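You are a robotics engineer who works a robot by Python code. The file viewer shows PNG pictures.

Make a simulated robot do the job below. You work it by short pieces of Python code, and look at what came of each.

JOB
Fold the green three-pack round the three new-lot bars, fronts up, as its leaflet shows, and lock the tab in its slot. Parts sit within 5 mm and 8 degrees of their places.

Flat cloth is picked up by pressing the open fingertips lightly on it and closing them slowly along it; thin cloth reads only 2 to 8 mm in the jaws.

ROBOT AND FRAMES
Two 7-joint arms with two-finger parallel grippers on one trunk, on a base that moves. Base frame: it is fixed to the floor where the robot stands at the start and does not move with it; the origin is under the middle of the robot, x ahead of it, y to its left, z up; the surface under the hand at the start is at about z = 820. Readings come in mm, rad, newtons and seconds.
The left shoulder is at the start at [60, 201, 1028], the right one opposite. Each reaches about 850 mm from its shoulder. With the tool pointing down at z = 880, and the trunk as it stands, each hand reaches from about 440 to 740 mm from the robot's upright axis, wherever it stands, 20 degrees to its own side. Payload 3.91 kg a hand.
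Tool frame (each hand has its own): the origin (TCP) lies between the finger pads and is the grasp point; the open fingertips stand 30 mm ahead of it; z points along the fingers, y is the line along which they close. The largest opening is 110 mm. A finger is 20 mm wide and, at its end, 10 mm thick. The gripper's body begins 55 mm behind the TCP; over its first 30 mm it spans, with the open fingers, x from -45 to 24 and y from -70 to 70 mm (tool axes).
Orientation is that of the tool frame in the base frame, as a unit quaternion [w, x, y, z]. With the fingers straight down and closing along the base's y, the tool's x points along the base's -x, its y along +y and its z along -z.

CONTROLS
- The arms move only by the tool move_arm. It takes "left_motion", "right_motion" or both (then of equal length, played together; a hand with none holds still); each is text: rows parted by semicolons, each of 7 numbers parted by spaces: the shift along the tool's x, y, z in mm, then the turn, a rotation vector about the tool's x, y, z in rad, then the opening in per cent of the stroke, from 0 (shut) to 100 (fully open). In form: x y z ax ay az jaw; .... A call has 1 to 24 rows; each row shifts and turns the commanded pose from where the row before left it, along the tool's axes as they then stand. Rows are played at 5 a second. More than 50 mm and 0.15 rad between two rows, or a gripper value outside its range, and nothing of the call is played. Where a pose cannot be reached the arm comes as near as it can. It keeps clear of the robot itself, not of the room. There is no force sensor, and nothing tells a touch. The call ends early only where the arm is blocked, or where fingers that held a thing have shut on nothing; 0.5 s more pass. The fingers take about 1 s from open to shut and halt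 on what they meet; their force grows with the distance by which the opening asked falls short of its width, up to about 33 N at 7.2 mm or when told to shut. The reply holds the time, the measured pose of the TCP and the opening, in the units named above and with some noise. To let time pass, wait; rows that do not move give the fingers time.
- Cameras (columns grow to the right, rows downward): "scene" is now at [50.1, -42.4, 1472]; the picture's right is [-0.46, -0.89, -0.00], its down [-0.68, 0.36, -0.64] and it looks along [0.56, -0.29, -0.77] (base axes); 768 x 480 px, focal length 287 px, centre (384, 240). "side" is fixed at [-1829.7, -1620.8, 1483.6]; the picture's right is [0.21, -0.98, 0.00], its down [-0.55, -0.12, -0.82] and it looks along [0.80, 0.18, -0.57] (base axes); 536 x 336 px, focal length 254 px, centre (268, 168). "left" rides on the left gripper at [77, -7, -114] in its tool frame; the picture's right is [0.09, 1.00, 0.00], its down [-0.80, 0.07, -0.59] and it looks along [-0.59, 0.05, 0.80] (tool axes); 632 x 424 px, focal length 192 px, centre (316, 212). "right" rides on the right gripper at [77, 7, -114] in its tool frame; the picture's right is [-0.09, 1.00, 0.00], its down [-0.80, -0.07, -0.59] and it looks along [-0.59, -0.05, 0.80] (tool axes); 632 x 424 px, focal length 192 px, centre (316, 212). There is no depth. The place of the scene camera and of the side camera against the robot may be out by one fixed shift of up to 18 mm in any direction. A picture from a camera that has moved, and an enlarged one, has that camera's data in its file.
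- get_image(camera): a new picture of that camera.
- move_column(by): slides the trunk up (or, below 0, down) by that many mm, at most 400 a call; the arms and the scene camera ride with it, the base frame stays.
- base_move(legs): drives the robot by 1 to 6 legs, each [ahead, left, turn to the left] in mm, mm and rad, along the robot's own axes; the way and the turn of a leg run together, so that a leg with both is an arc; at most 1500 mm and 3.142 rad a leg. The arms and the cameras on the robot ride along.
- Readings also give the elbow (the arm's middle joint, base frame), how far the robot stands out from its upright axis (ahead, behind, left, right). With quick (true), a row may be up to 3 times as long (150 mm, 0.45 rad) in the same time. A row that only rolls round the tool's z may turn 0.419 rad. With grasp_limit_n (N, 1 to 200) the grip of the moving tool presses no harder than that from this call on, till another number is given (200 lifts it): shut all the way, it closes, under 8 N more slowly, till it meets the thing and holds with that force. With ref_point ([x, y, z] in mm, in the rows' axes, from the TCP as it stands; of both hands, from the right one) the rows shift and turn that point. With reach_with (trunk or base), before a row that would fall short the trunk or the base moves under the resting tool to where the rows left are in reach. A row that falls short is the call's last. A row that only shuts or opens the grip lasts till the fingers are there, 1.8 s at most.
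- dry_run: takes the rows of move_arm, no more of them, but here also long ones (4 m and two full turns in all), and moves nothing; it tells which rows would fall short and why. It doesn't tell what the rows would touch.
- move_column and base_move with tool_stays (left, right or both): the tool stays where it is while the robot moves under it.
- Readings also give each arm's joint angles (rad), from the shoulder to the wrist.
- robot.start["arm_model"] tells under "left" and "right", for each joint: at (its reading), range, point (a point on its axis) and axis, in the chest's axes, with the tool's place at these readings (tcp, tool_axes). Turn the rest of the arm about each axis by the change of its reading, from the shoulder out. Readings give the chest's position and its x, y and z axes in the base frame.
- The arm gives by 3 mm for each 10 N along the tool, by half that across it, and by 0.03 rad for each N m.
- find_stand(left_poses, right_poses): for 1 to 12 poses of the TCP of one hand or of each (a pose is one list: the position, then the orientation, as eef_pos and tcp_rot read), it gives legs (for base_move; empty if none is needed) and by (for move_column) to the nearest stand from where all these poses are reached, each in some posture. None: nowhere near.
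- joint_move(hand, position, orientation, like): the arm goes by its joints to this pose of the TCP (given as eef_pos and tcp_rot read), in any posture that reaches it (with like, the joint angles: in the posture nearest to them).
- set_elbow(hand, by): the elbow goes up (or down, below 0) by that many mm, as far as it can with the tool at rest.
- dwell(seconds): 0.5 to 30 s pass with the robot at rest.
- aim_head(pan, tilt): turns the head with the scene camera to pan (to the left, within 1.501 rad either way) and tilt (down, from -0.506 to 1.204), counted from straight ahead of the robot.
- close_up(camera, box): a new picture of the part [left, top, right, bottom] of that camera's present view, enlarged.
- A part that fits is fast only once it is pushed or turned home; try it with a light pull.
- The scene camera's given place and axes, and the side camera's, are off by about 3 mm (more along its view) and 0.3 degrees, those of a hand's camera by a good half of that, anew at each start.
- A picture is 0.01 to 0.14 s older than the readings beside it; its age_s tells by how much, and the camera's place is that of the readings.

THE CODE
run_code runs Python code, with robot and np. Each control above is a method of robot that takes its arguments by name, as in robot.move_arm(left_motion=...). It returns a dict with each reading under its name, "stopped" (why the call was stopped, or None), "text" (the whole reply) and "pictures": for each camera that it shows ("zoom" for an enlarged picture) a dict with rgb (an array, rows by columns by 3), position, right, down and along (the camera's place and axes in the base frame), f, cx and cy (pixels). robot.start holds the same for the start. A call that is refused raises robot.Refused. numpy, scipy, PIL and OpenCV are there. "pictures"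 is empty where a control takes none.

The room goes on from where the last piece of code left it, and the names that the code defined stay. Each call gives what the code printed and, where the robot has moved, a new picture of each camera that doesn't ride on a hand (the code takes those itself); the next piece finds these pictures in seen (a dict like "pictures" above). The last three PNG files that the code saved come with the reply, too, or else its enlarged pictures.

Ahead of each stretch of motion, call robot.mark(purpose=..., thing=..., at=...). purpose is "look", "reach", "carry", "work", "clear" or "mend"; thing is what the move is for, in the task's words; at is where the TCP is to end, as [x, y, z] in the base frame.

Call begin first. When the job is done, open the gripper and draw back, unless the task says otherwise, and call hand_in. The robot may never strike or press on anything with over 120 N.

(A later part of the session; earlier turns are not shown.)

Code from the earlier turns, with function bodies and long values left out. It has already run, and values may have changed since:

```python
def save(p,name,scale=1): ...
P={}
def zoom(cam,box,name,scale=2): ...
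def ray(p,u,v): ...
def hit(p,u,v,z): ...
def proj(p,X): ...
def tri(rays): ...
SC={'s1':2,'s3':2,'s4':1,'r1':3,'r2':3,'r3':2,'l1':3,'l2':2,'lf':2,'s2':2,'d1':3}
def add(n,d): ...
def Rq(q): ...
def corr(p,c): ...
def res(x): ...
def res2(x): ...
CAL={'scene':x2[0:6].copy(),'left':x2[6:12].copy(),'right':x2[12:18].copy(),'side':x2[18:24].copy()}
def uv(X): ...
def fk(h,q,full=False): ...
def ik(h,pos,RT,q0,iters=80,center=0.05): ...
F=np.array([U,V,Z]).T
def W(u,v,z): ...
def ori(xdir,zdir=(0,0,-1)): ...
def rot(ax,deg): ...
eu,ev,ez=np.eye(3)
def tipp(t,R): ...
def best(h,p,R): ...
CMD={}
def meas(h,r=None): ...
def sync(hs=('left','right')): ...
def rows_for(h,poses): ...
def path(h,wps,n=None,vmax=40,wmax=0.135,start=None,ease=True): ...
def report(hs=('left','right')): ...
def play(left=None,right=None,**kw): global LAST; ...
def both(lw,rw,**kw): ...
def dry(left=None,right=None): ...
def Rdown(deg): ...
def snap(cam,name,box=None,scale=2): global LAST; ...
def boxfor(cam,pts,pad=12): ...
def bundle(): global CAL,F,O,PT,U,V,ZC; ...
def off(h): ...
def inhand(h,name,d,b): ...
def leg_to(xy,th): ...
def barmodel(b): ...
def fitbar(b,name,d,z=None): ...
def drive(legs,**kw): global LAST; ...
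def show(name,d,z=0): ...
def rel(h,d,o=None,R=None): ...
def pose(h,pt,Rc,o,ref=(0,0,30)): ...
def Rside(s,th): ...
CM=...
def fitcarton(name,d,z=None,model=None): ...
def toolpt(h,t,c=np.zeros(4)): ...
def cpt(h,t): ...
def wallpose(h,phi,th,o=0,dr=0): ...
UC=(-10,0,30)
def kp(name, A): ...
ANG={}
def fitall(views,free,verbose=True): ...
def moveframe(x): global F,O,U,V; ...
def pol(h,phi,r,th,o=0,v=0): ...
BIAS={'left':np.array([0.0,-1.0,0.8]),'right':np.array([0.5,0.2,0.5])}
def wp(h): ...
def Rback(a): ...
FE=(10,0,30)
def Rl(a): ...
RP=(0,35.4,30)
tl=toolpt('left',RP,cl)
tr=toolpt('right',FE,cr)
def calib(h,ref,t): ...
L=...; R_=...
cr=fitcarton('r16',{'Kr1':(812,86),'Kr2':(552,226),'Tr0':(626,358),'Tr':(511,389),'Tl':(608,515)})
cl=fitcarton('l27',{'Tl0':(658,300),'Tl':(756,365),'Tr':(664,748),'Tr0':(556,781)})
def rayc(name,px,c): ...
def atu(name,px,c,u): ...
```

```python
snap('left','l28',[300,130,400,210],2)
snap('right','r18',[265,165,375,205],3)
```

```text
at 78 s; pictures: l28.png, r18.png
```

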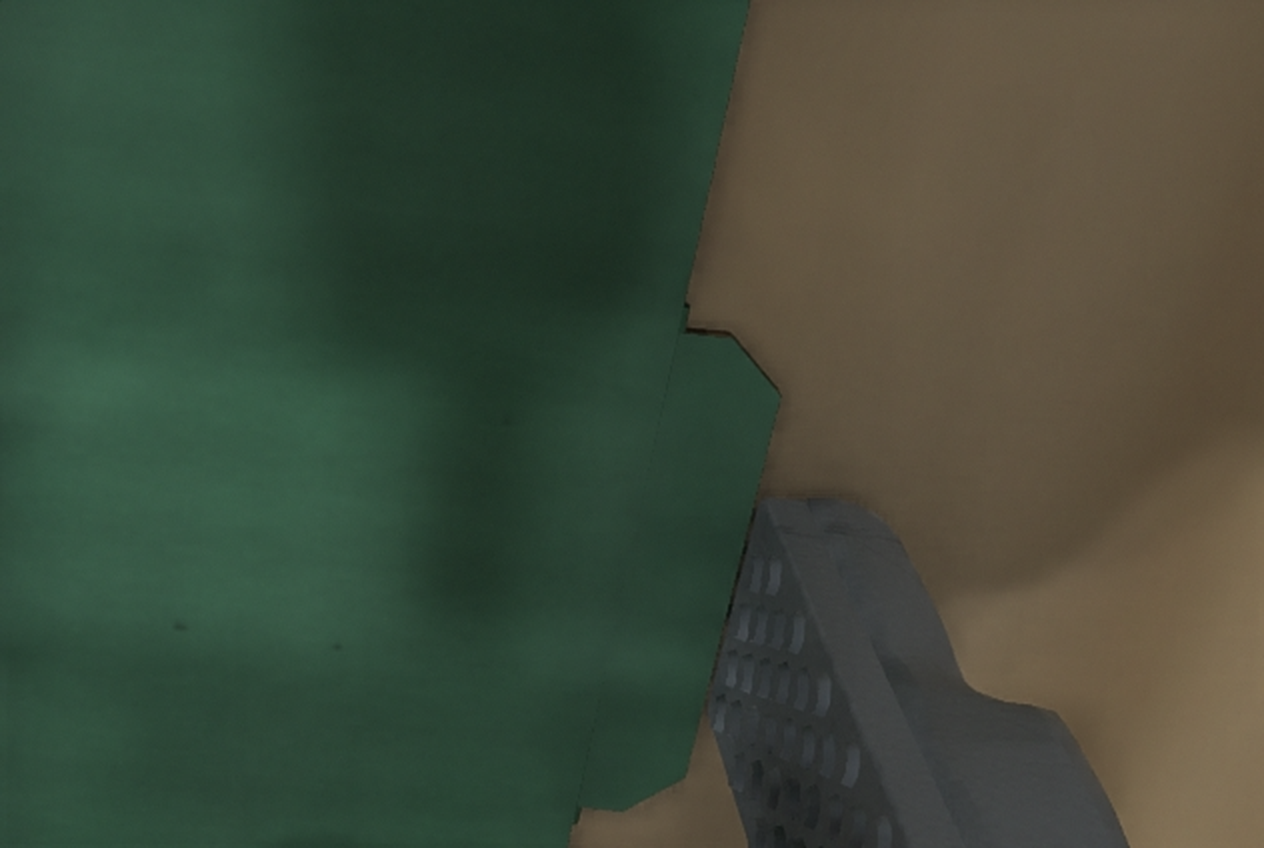

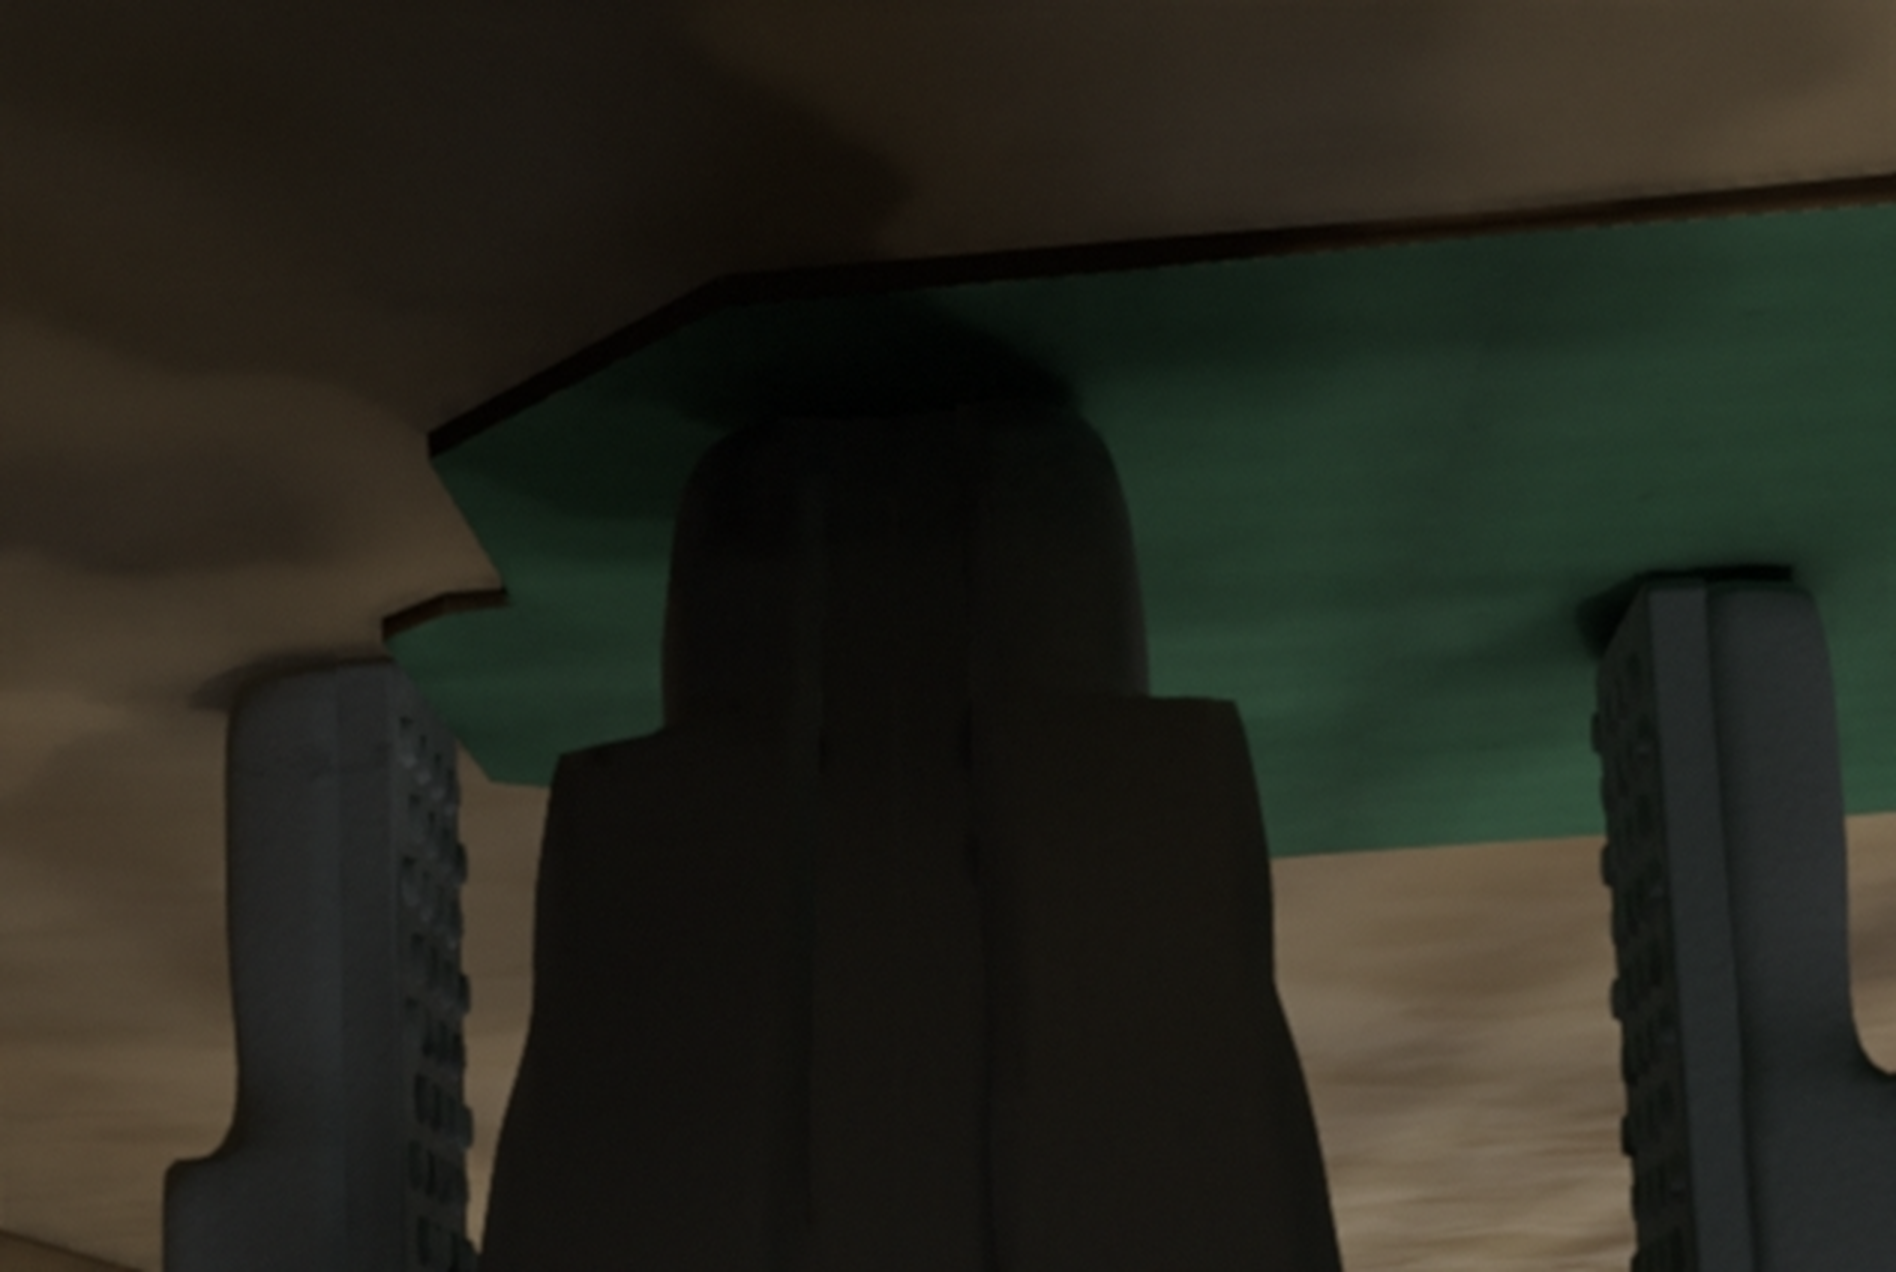

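```python
cr=fitcarton('r17',{'Kr1':(812,86),'Kr2':(552,227),'Tr0':(626,359),'Tr':(511,390),'Tl':(608,516)})
cl=fitcarton('l28',{'Tl0':(685,332),'Tl':(781,397),'Tr':(686,777),'Tr0':(581,808)})
print(tri([rayc('r17',(519,406),cr),rayc('l28',(706,713),cl)]),tri([rayc('r17',(575,474),cr),rayc('l28',(762,497),cl)]))
```

```text
r17 carton at [-0.89, -0.13, -0.51, 0.13] rms 1.01
l28 carton at [0.99, 1.08, -2.44, -0.23] rms 0.41
(array([ 11.1, 155.9,  -0.6]), [np.float64(0.1248001102344479), np.float64(0.12480011023446412)]) (array([ -8.4, 156. ,  -1. ]), [np.float64(0.09551911623104963), np.float64(0.09551911623105212)])
at 78 s; pictures: none, as the robot has not moved
```

```python
play([pose('left',(2,v,z),Rl(1.6),70,RP) for v,z in ((153.9,-1.9),(153.8,-1.6),(153.7,-0.7),(153.4,0.8),(152.9,2.3),(152.1,3.6),(151.2,4.2))])
snap('left','l29',[300,130,400,210],2)
snap('right','r19',[255,160,335,215],2)
```

```text
left tip uvz [  1.  115.9   4.7] err [-0.7  0.2  0.6] rot err deg [ 0.   0.1 -0.1] open 70.5 q [-0.326, 1.237, 0.094, 0.841, -0.429, 1.253, -1.045]
at 79 s; pictures: scene, side, l29.png, r19.png
```

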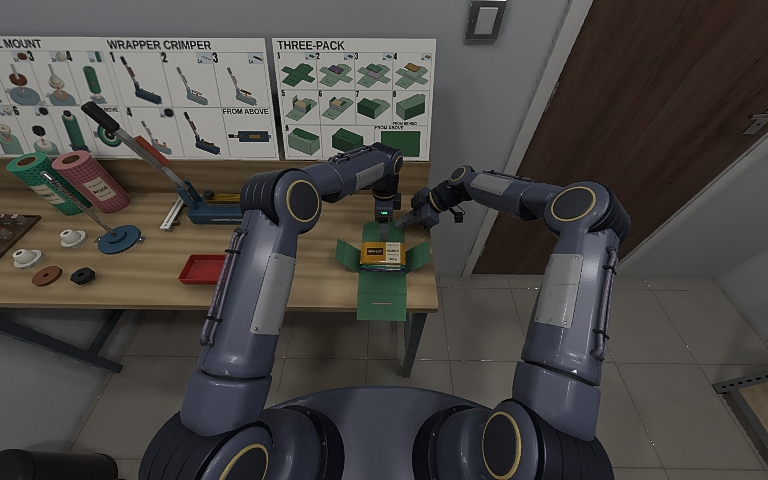

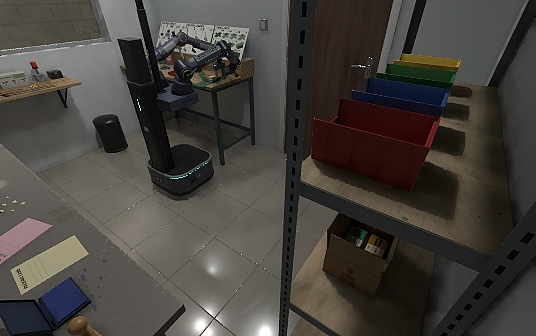

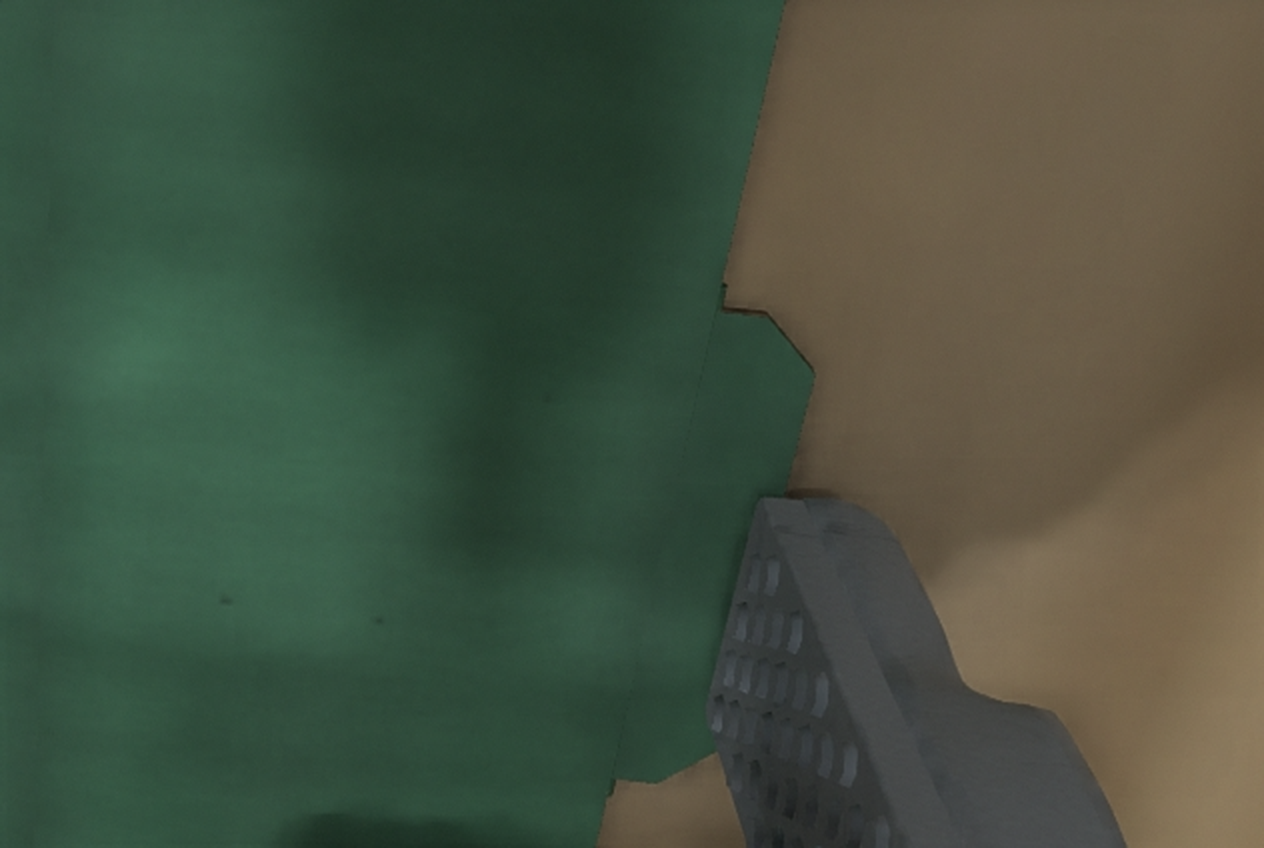

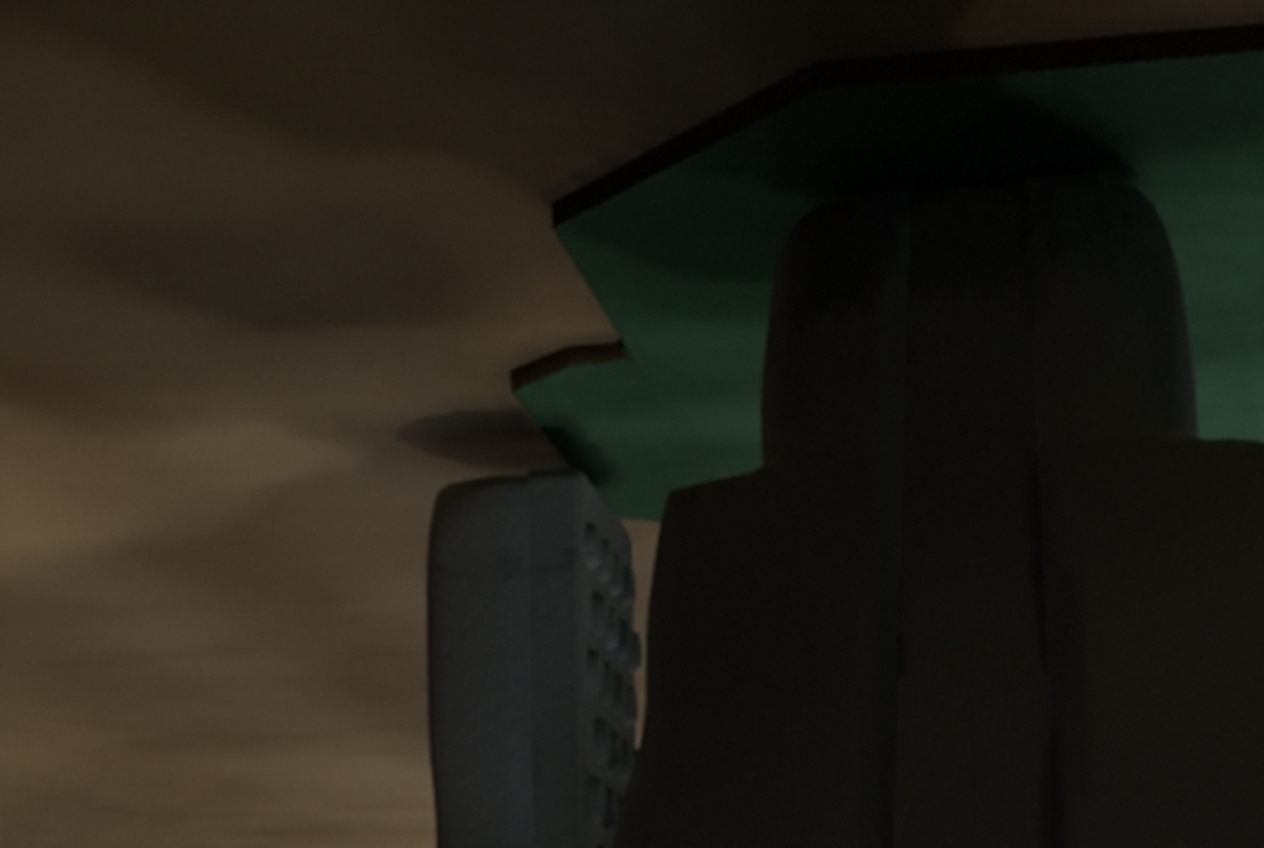

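```python
robot.mark(purpose='mend',thing='tab that slipped off the pad',at=[float(a) for a in W(1,122,30)])
play([pose('left',(1.5,v,z),Rl(1.3),70,RP) for v,z in ((154.5,3.5),(156.4,1.5),(156.4,-1),(156.2,-2.6))])
play([rel('left',(0,0,0),0)]*3,grasp_limit_n=3)
snap('left','l30',[300,130,400,210],2)
snap('right','r20',[255,160,335,215],2)
```

```text
left tip uvz [  0.6 121.6  -0.4] err [-0.5  0.9  2.5] rot err deg [ 0.1  0.2 -0. ] open 70.0 q [-0.325, 1.257, 0.091, 0.819, -0.435, 1.248, -1.049]
left tip uvz [  1.3 123.8  -0.4] err [0.1 2.8 2.5] rot err deg [ 0.7 -0.   0.2] open 61.7 q [-0.323, 1.253, 0.091, 0.824, -0.435, 1.237, -1.045]
at 88 s; pictures: scene, side, l30.png, r20.png
```

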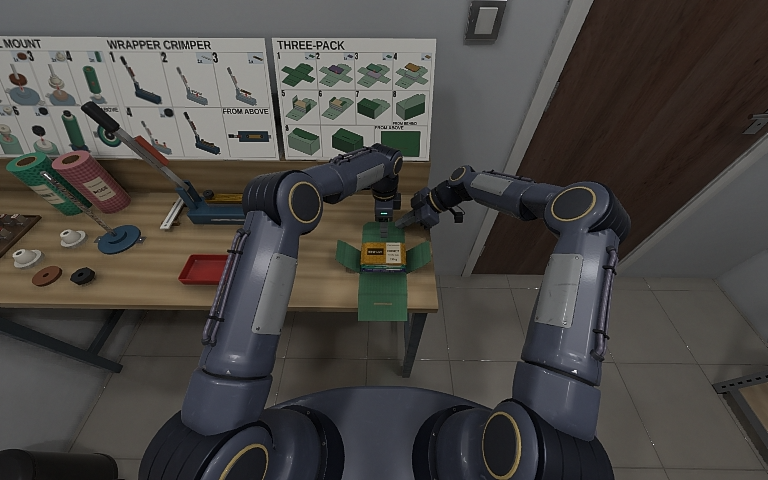

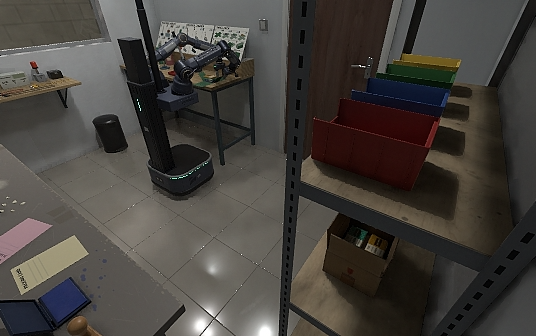

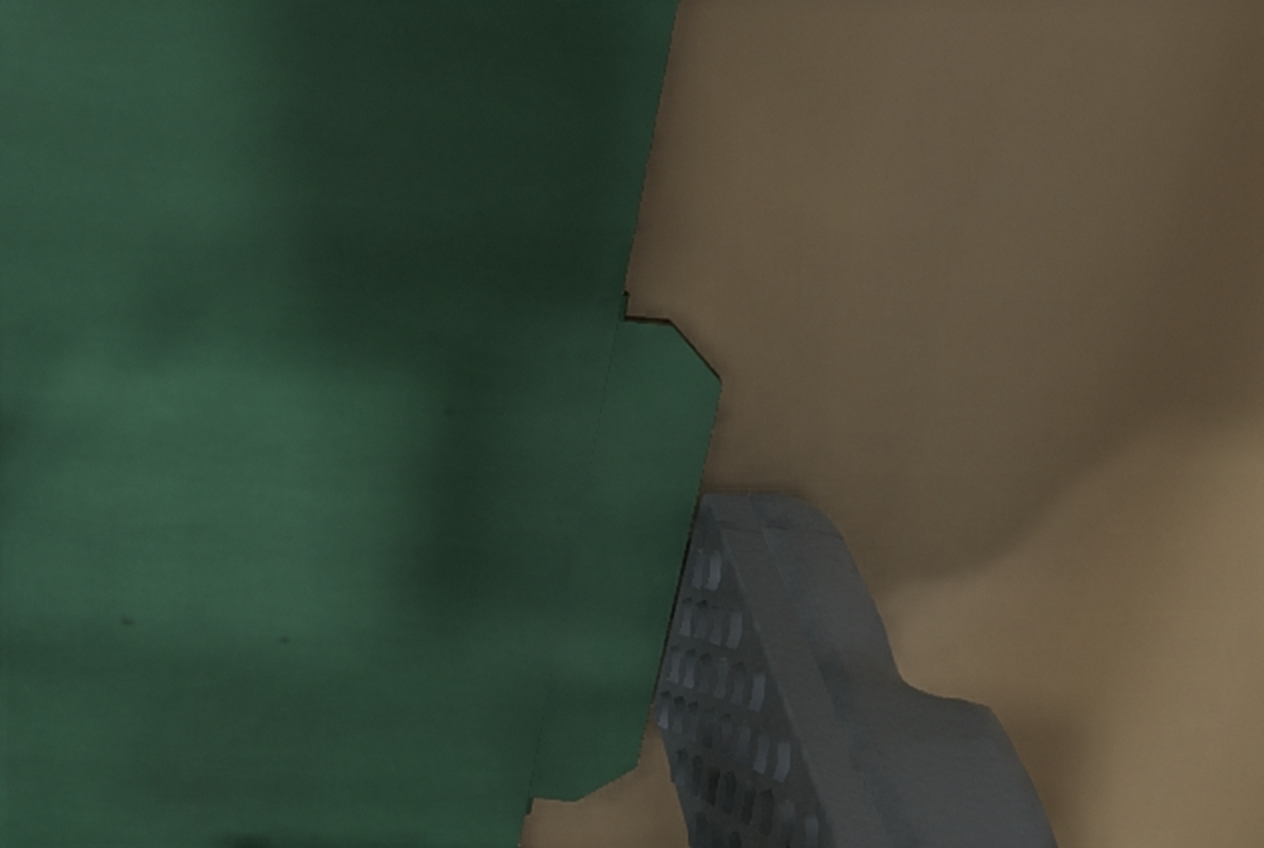

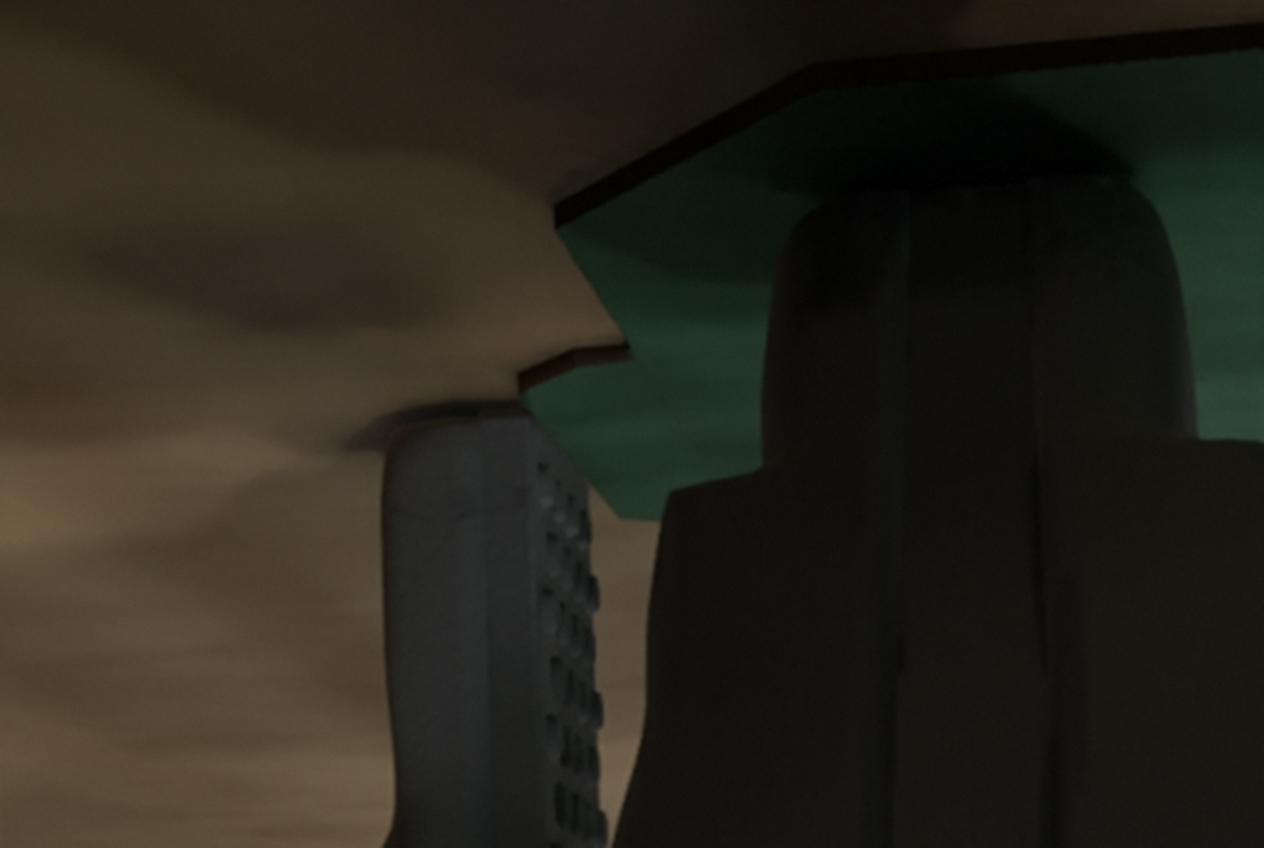

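```python
def about(h,ref,d,Rn,o=None):
    return (cpt(h,ref)+F@np.array(d,float)-Rn@np.array(ref,float),Rn,CMD[h][2] if o is None else o)
a=about('left',(0,31,30),(0,0,-0.3),F@Rl(3.2))
play([about('left',(0,31,30),(0,0,-0.2),F@Rl(2.3)),a],grasp_limit_n=1.5)
snap('left','l31',[300,130,400,210],2)
snap('right','r21',[255,160,335,215],2)
```

```text
left tip uvz [  1.  124.    0.1] err [-0.2  2.9  2.3] rot err deg [ 0.7 -0.  -0.1] open 61.7 q [-0.319, 1.279, 0.099, 0.764, -0.422, 1.297, -1.07]
at 92 s; pictures: scene, side, l31.png, r21.png
```

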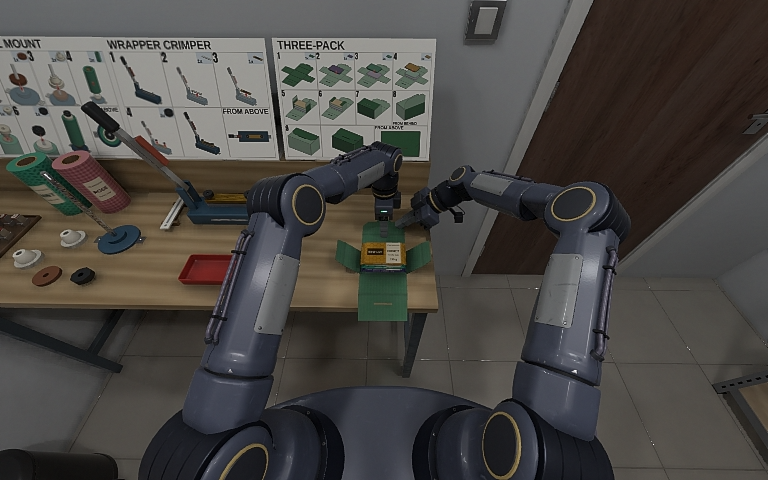

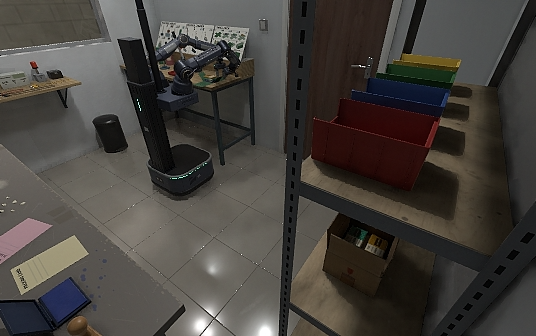

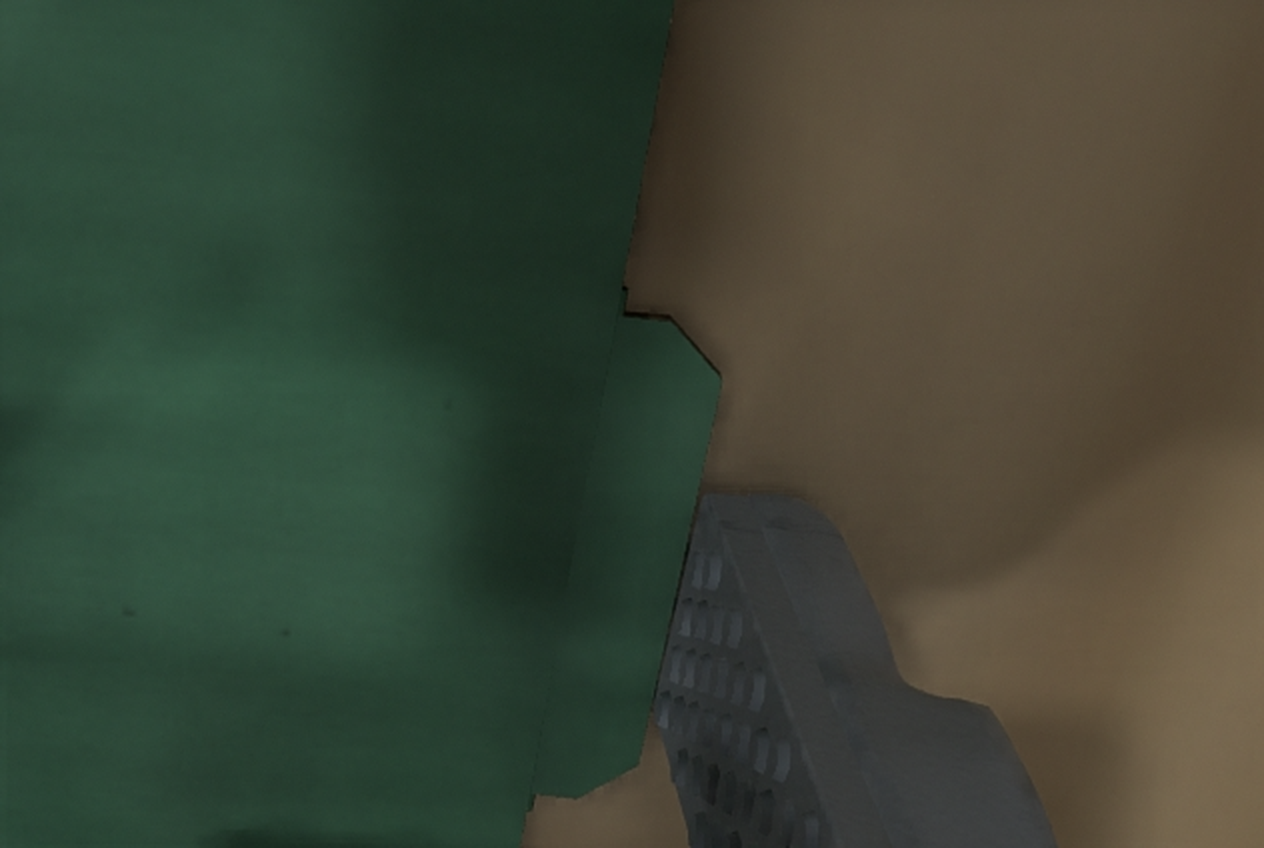

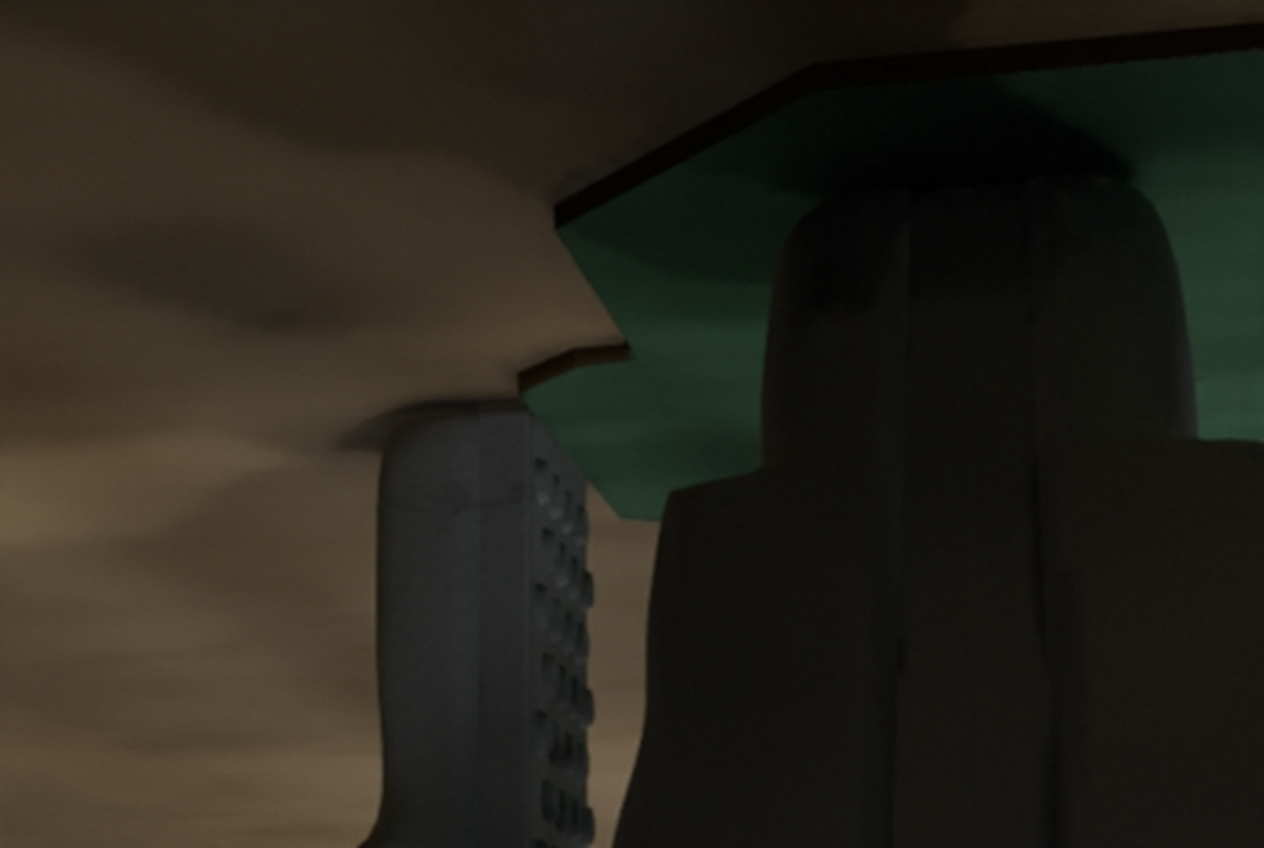

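```python
robot.mark(purpose='work',thing='tab of the three-pack, creased',at=[float(a) for a in W(1,124,37)])
play([rel('left',(0,0.2*z,z)) for z in (0.8,1.6,2.3,3.0,3.7,4.4)])
snap('left','l32',[300,130,400,210],2)
snap('right','r22',[255,160,335,215],2)
```

```text
left tip uvz [  0.6 121.9   2.4] err [-0.5  0.3  0.2] rot err deg [ 0.   0.2 -0.2] open 48.1 q [-0.319, 1.279, 0.101, 0.754, -0.419, 1.316, -1.077]
at 96 s; pictures: scene, side, l32.png, r22.png
```

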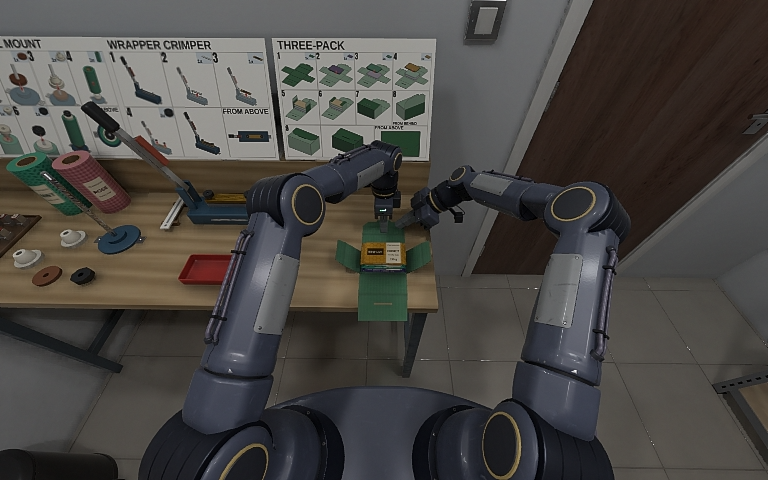

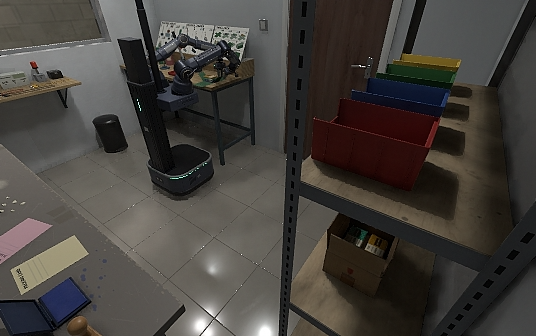

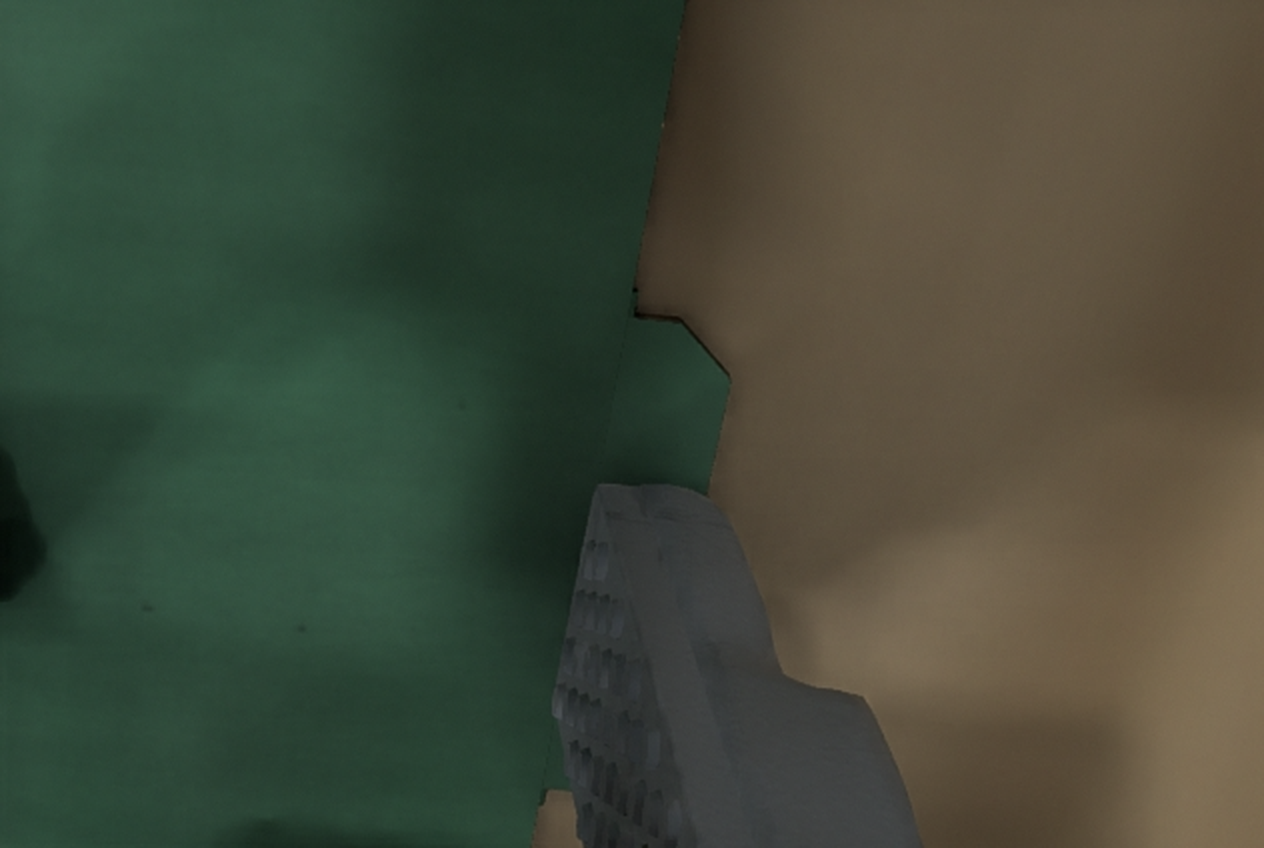

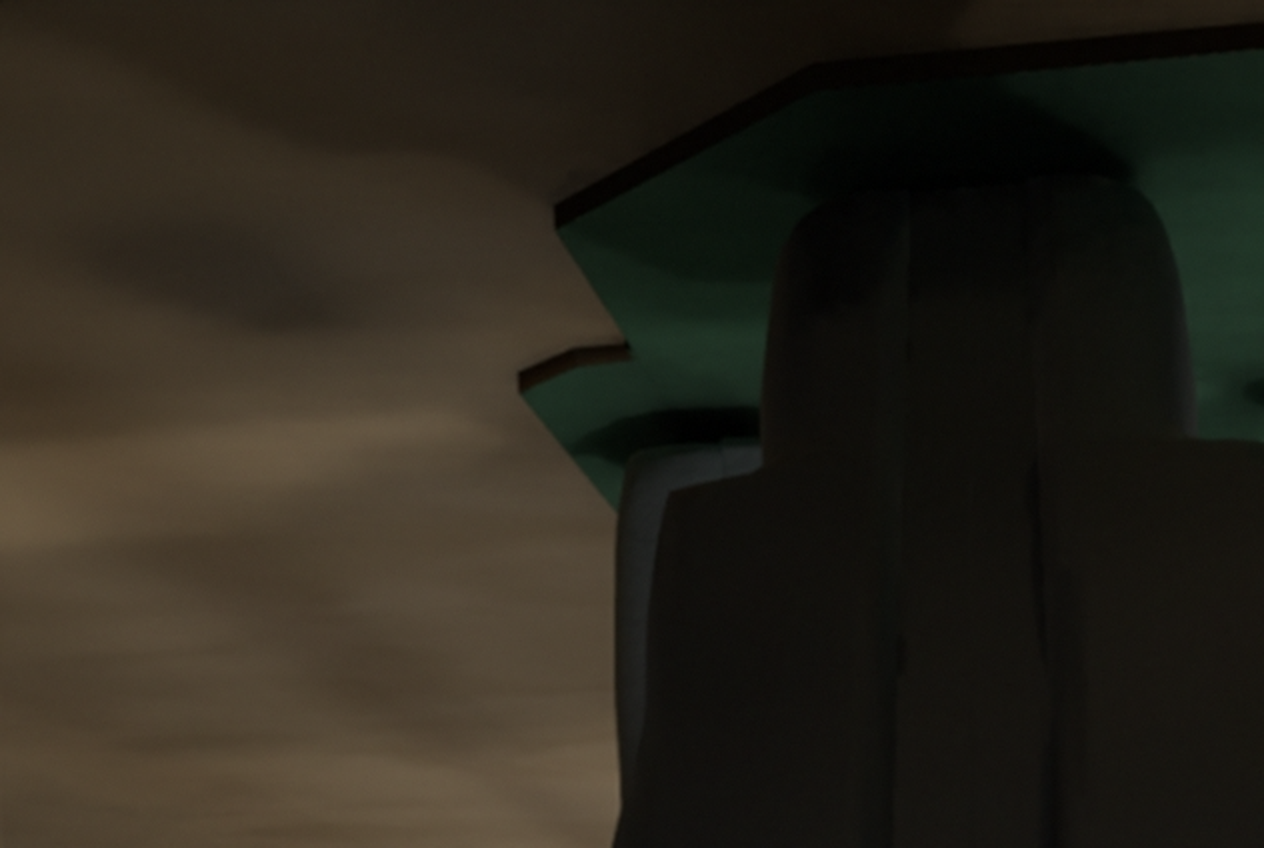

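```python
BIAS={'left':np.array([-0.7,-0.5,0.8]),'right':np.array([1.5,0.2,0.8])}
robot.mark(purpose='mend',thing='left side wall, to slide the back lid over the table edge',at=[float(a) for a in W(-81,0,34)])
lw=[pose('left',(-30,112,40),Rl(1),60),pose('left',(-74,62,56),Rl(0),92),pose('left',(-81,8,48),Rl(0),92),pose('left',(-81,0,38),Rl(0),92)]
rw=[pose('right',(62,124,12),Rside(1,47),0,FE),pose('right',(135,118,28),Rside(1,57),0,UC),pose('right',(160,116,-2),Rside(1,60),0,UC),pose('right',(160,116,-11),Rside(1,60),0,UC)]
L,R_=both(lw,rw,vmax=20);L=[(p,R,92) for p,R,o in L]
play(L,R_,grasp_limit_n=20)
snap('scene','s28',[322,215,446,325],2)
snap('left','l33',[200,100,430,260],2)
```

```text
left tip uvz [-81.5   0.1  38.2] err [-1.1 -0.4  1. ] rot err deg [ 0.   0.3 -0.2] open 91.7 q [-0.274, 0.775, 0.068, 1.588, -0.475, 0.953, -0.955]
right tip uvz [163.8 114.8 -20.3] err [ 0.4 -1.1  0.1] rot err deg [ 0.2  0.2 -0.1] open 0.1 q [0.583, 1.243, 0.531, 0.96, 0.173, 1.227, -1.97]
at 99 s; pictures: scene, side, s28.png, l33.png
```

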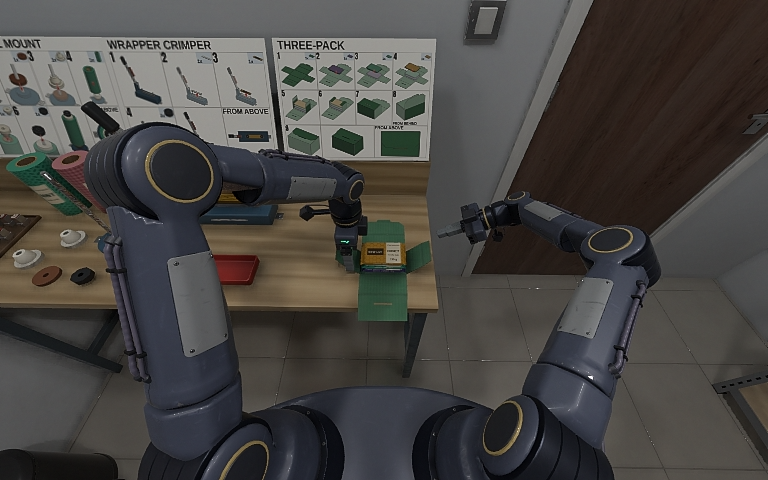

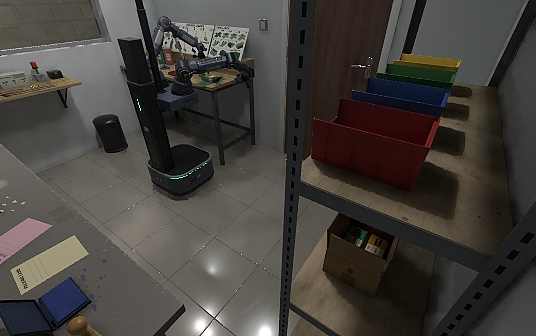

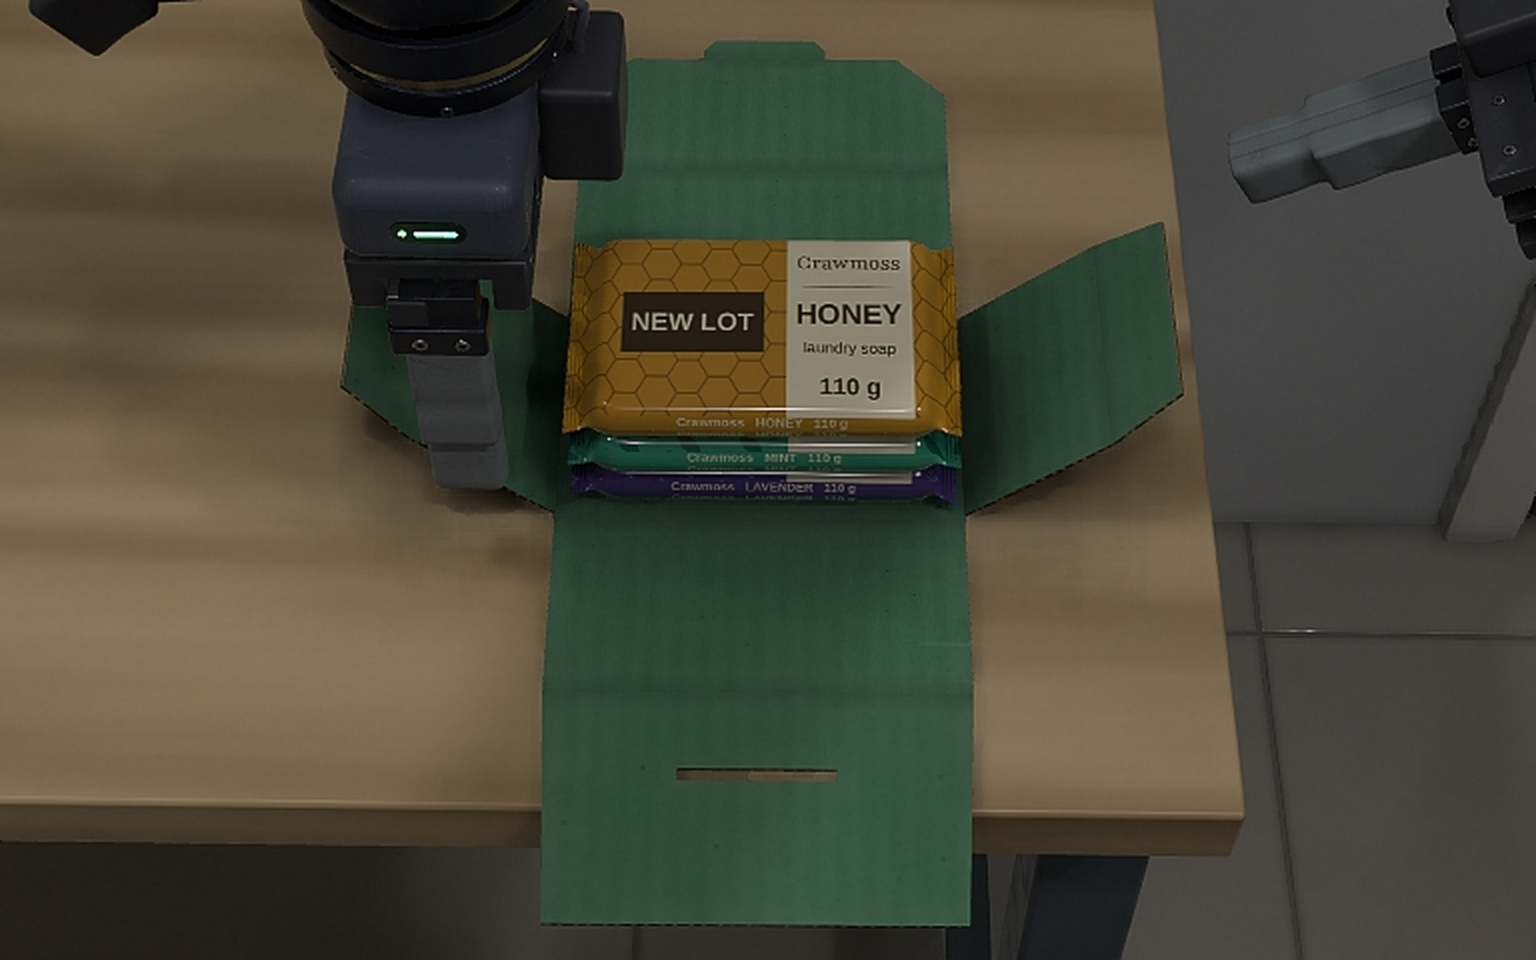

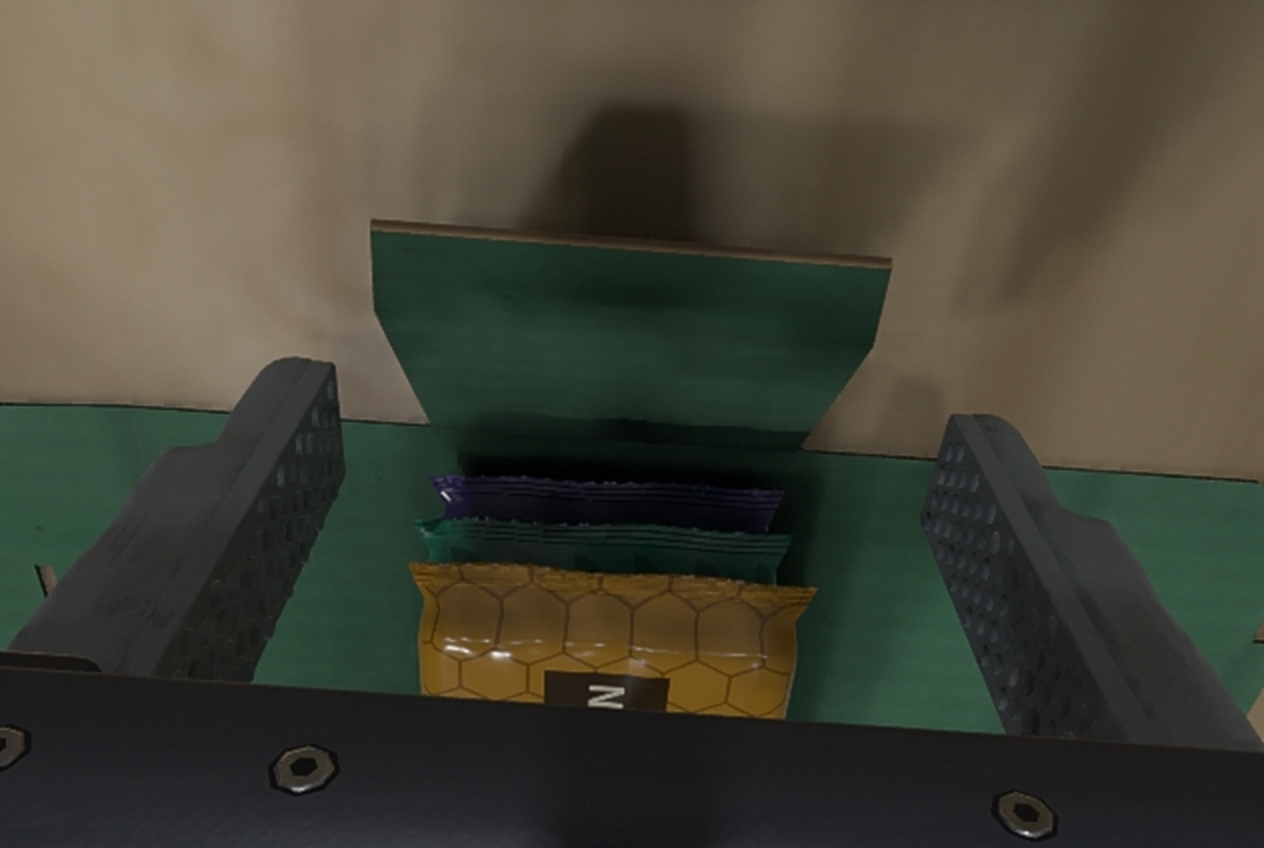

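```python
ANG.update(F1=0,F2=0)
x,_=fitall({'s28':{'Kr1':(944,95),'Kr2':(897,61),'C':(965,515),'D':(555,511),'Lf':(341,385),'Rf':(1183,394),'Rb':(1161,222),'Fl':(541,922),'Fr':(970,925),'slotL':(677,775),'slotR':(837,776),'Tl':(717,41),'Tr':(813,42)}},['L1','R1'])
moveframe(x)
a=pose('left',(-80,0,5),Rl(0),86)
play(path('left',[a],vmax=12)+[(a[0],a[1],0)])
robot.mark(purpose='work',thing='three-pack slid to the table side',at=[float(v) for v in W(8,0,35)])
play(path('left',[rel('left',(88,0,0))],vmax=9))
snap('scene','s29',[350,215,474,325],2)
```

```text
pose [1.25, -1.49, 0.74] {'L1': 46.5, 'R1': 43.8} shifts [[0.0, -0.0, 0.0]] rms 0.26
carton on table [  2.4 -39.8   0. ] 0.37
left tip uvz [-80.1  -0.6   5.3] err [-0.7 -1.1  1.1] rot err deg [0.  0.3 0. ] open 71.2 q [-0.271, 0.831, 0.044, 1.616, -0.497, 0.864, -0.915]
left tip uvz [8.  0.4 5.1] err [-0.5 -0.1  0.9] rot err deg [0.  0.3 0. ] open 71.2 q [-0.422, 0.96, 0.068, 1.471, -0.471, 0.93, -0.782]
at 103 s; pictures: scene, side, s29.png
```

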